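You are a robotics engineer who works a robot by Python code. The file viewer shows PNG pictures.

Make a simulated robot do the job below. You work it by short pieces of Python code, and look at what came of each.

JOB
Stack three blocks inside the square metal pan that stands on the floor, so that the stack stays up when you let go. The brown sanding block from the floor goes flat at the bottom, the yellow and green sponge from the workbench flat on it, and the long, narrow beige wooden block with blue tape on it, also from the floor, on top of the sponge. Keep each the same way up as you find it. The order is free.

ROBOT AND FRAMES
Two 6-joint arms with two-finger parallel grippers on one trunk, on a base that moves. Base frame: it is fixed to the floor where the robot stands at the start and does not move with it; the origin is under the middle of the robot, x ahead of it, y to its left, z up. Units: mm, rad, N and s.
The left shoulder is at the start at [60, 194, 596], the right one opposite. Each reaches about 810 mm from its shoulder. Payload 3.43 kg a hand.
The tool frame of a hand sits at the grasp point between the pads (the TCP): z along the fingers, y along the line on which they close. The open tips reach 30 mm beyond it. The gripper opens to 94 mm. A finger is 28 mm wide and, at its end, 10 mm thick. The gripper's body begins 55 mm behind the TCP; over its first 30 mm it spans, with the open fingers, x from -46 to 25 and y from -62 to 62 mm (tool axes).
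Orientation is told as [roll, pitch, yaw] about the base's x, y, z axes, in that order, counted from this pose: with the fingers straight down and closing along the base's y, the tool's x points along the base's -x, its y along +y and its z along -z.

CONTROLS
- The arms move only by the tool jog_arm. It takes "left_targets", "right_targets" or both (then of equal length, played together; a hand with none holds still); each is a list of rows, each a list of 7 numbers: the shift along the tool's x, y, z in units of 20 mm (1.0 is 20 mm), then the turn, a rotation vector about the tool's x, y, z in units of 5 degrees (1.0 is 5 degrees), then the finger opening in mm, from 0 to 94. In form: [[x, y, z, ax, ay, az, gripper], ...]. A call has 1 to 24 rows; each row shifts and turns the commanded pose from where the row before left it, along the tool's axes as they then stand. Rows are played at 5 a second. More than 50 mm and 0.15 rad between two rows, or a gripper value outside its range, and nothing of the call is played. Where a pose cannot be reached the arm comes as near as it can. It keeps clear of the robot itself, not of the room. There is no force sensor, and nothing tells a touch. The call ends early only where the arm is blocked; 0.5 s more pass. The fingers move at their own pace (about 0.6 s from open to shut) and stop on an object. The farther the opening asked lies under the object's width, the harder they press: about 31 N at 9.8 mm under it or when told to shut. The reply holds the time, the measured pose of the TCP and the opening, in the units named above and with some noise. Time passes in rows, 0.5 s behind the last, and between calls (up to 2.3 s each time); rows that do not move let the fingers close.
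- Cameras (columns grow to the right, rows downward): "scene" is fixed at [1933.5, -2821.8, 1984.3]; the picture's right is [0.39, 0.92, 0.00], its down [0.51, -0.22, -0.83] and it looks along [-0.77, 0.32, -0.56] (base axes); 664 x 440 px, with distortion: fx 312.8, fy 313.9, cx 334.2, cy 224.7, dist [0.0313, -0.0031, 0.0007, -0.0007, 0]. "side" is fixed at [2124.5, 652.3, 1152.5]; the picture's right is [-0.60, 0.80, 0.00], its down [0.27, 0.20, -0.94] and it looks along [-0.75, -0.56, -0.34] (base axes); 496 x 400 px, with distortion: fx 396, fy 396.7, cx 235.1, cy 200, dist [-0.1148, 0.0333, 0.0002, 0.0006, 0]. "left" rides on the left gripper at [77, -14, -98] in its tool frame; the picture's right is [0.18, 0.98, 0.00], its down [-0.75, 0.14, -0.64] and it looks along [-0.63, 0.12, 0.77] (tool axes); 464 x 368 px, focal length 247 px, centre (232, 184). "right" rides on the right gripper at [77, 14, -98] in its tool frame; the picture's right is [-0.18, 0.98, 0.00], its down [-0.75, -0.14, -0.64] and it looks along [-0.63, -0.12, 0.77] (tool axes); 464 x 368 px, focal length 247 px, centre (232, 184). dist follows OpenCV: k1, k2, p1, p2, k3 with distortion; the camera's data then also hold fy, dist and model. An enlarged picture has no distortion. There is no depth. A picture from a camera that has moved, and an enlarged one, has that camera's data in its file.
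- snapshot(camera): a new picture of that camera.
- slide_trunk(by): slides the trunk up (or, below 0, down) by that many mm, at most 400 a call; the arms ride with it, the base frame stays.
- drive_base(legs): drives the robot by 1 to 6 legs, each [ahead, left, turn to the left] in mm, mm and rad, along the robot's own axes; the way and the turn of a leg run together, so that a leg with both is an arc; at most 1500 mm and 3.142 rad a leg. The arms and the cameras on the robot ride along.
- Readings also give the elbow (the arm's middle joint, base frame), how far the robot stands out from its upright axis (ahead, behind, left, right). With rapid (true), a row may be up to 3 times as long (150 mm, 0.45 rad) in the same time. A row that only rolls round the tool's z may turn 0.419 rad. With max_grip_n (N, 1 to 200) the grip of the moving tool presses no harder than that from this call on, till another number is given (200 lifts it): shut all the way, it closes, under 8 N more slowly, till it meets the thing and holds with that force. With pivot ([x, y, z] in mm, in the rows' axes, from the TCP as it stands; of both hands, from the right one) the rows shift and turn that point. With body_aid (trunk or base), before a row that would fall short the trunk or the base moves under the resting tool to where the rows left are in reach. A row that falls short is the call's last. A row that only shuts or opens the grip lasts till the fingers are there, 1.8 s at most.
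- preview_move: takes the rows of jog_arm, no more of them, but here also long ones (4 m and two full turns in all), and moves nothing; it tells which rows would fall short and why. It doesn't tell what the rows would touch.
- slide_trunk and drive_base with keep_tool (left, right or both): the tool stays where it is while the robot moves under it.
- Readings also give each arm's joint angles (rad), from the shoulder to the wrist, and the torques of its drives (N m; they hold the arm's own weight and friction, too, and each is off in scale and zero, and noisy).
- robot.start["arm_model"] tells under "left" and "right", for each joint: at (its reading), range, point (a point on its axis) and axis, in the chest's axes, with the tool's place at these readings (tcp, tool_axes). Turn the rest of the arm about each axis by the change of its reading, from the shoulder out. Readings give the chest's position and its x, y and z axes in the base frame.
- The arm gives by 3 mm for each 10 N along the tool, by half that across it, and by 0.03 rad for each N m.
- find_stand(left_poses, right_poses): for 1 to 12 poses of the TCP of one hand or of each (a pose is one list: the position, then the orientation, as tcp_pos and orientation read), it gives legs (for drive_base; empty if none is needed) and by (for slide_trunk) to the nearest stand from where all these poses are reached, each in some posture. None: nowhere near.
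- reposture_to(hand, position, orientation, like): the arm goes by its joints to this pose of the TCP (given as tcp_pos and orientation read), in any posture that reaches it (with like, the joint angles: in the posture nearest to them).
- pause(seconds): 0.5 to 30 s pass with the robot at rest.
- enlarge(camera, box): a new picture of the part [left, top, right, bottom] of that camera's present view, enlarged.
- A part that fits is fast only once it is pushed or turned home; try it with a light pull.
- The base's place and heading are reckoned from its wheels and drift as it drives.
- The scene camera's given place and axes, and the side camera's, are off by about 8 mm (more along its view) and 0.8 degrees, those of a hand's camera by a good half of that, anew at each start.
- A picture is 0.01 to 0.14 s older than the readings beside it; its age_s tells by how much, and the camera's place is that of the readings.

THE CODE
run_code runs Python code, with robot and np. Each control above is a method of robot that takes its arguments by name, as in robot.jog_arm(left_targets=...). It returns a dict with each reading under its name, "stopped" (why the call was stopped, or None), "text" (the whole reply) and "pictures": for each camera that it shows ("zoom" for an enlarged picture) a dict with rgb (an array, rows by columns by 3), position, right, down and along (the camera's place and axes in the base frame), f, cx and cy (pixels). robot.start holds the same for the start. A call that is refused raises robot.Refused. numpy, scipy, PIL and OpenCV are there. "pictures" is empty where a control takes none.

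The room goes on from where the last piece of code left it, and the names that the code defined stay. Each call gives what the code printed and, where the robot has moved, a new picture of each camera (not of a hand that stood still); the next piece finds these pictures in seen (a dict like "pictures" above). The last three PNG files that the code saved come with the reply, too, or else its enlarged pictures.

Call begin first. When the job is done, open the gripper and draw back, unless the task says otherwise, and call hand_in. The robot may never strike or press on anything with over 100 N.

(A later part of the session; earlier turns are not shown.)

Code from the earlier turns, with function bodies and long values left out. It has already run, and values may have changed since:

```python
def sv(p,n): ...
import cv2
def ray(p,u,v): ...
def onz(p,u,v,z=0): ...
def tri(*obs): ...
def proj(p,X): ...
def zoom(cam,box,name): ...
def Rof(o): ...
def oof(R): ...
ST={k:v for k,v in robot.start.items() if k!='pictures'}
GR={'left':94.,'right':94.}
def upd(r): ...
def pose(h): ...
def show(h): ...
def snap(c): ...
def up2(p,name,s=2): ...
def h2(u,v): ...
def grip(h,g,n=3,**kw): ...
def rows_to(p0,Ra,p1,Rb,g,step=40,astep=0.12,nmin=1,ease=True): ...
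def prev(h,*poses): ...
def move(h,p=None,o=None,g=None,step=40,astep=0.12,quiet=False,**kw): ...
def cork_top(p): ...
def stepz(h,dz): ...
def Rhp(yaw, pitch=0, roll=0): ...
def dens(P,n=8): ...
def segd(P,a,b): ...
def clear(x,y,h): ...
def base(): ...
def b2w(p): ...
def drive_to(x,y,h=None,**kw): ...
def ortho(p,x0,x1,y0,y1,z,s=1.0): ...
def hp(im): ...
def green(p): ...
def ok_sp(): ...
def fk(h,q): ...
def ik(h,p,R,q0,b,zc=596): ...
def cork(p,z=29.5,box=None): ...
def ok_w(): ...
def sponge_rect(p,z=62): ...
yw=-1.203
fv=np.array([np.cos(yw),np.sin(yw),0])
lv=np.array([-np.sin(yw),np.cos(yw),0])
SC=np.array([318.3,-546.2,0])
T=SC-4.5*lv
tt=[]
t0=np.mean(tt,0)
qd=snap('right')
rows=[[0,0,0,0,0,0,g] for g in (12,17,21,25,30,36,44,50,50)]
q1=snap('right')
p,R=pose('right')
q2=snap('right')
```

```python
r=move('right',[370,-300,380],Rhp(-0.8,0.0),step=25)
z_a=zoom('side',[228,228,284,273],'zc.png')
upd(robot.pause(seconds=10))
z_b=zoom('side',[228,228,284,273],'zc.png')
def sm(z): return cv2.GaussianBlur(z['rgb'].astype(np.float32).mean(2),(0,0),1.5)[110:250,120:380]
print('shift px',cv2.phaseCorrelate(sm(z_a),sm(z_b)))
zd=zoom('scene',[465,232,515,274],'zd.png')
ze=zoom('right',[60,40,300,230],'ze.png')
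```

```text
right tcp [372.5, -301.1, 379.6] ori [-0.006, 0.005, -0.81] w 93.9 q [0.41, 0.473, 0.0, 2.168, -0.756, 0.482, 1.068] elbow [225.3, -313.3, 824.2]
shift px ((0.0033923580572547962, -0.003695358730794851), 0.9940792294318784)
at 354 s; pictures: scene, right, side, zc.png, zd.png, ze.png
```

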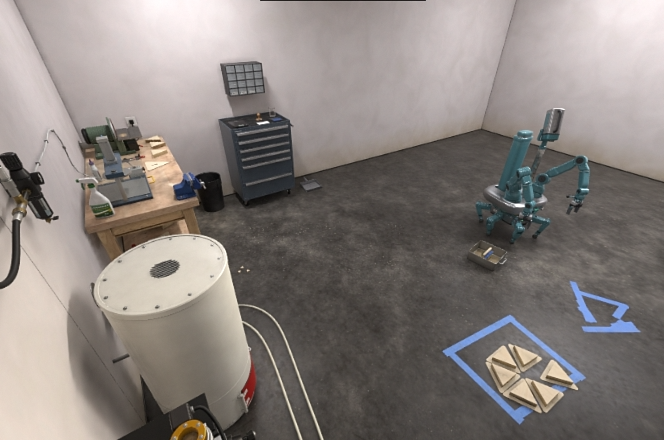

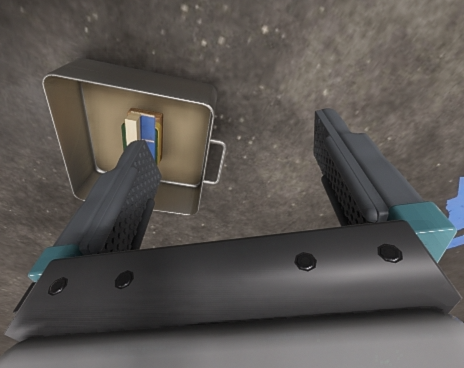

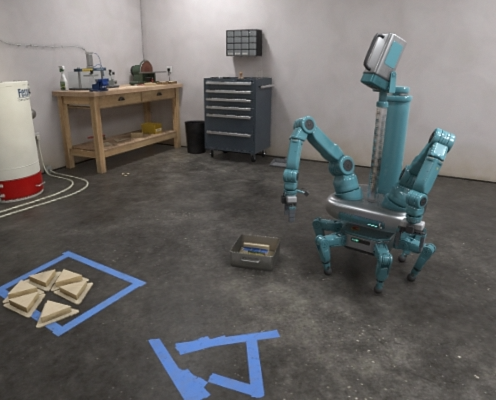

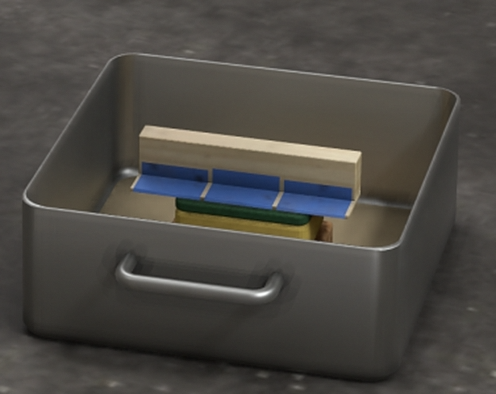

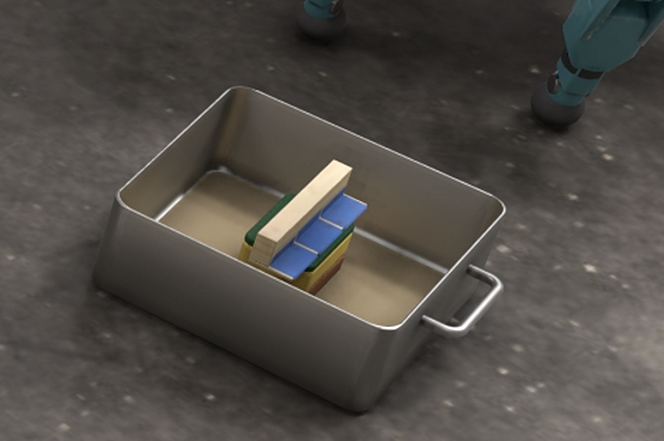

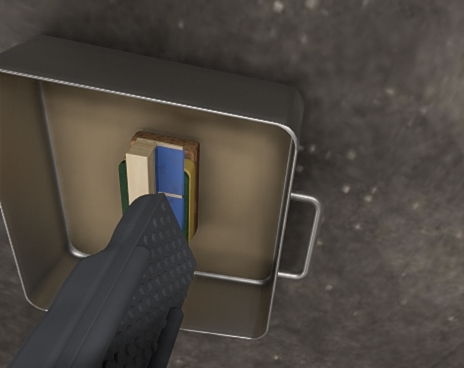

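Request:
hand_in()

```text
Handed in.
```

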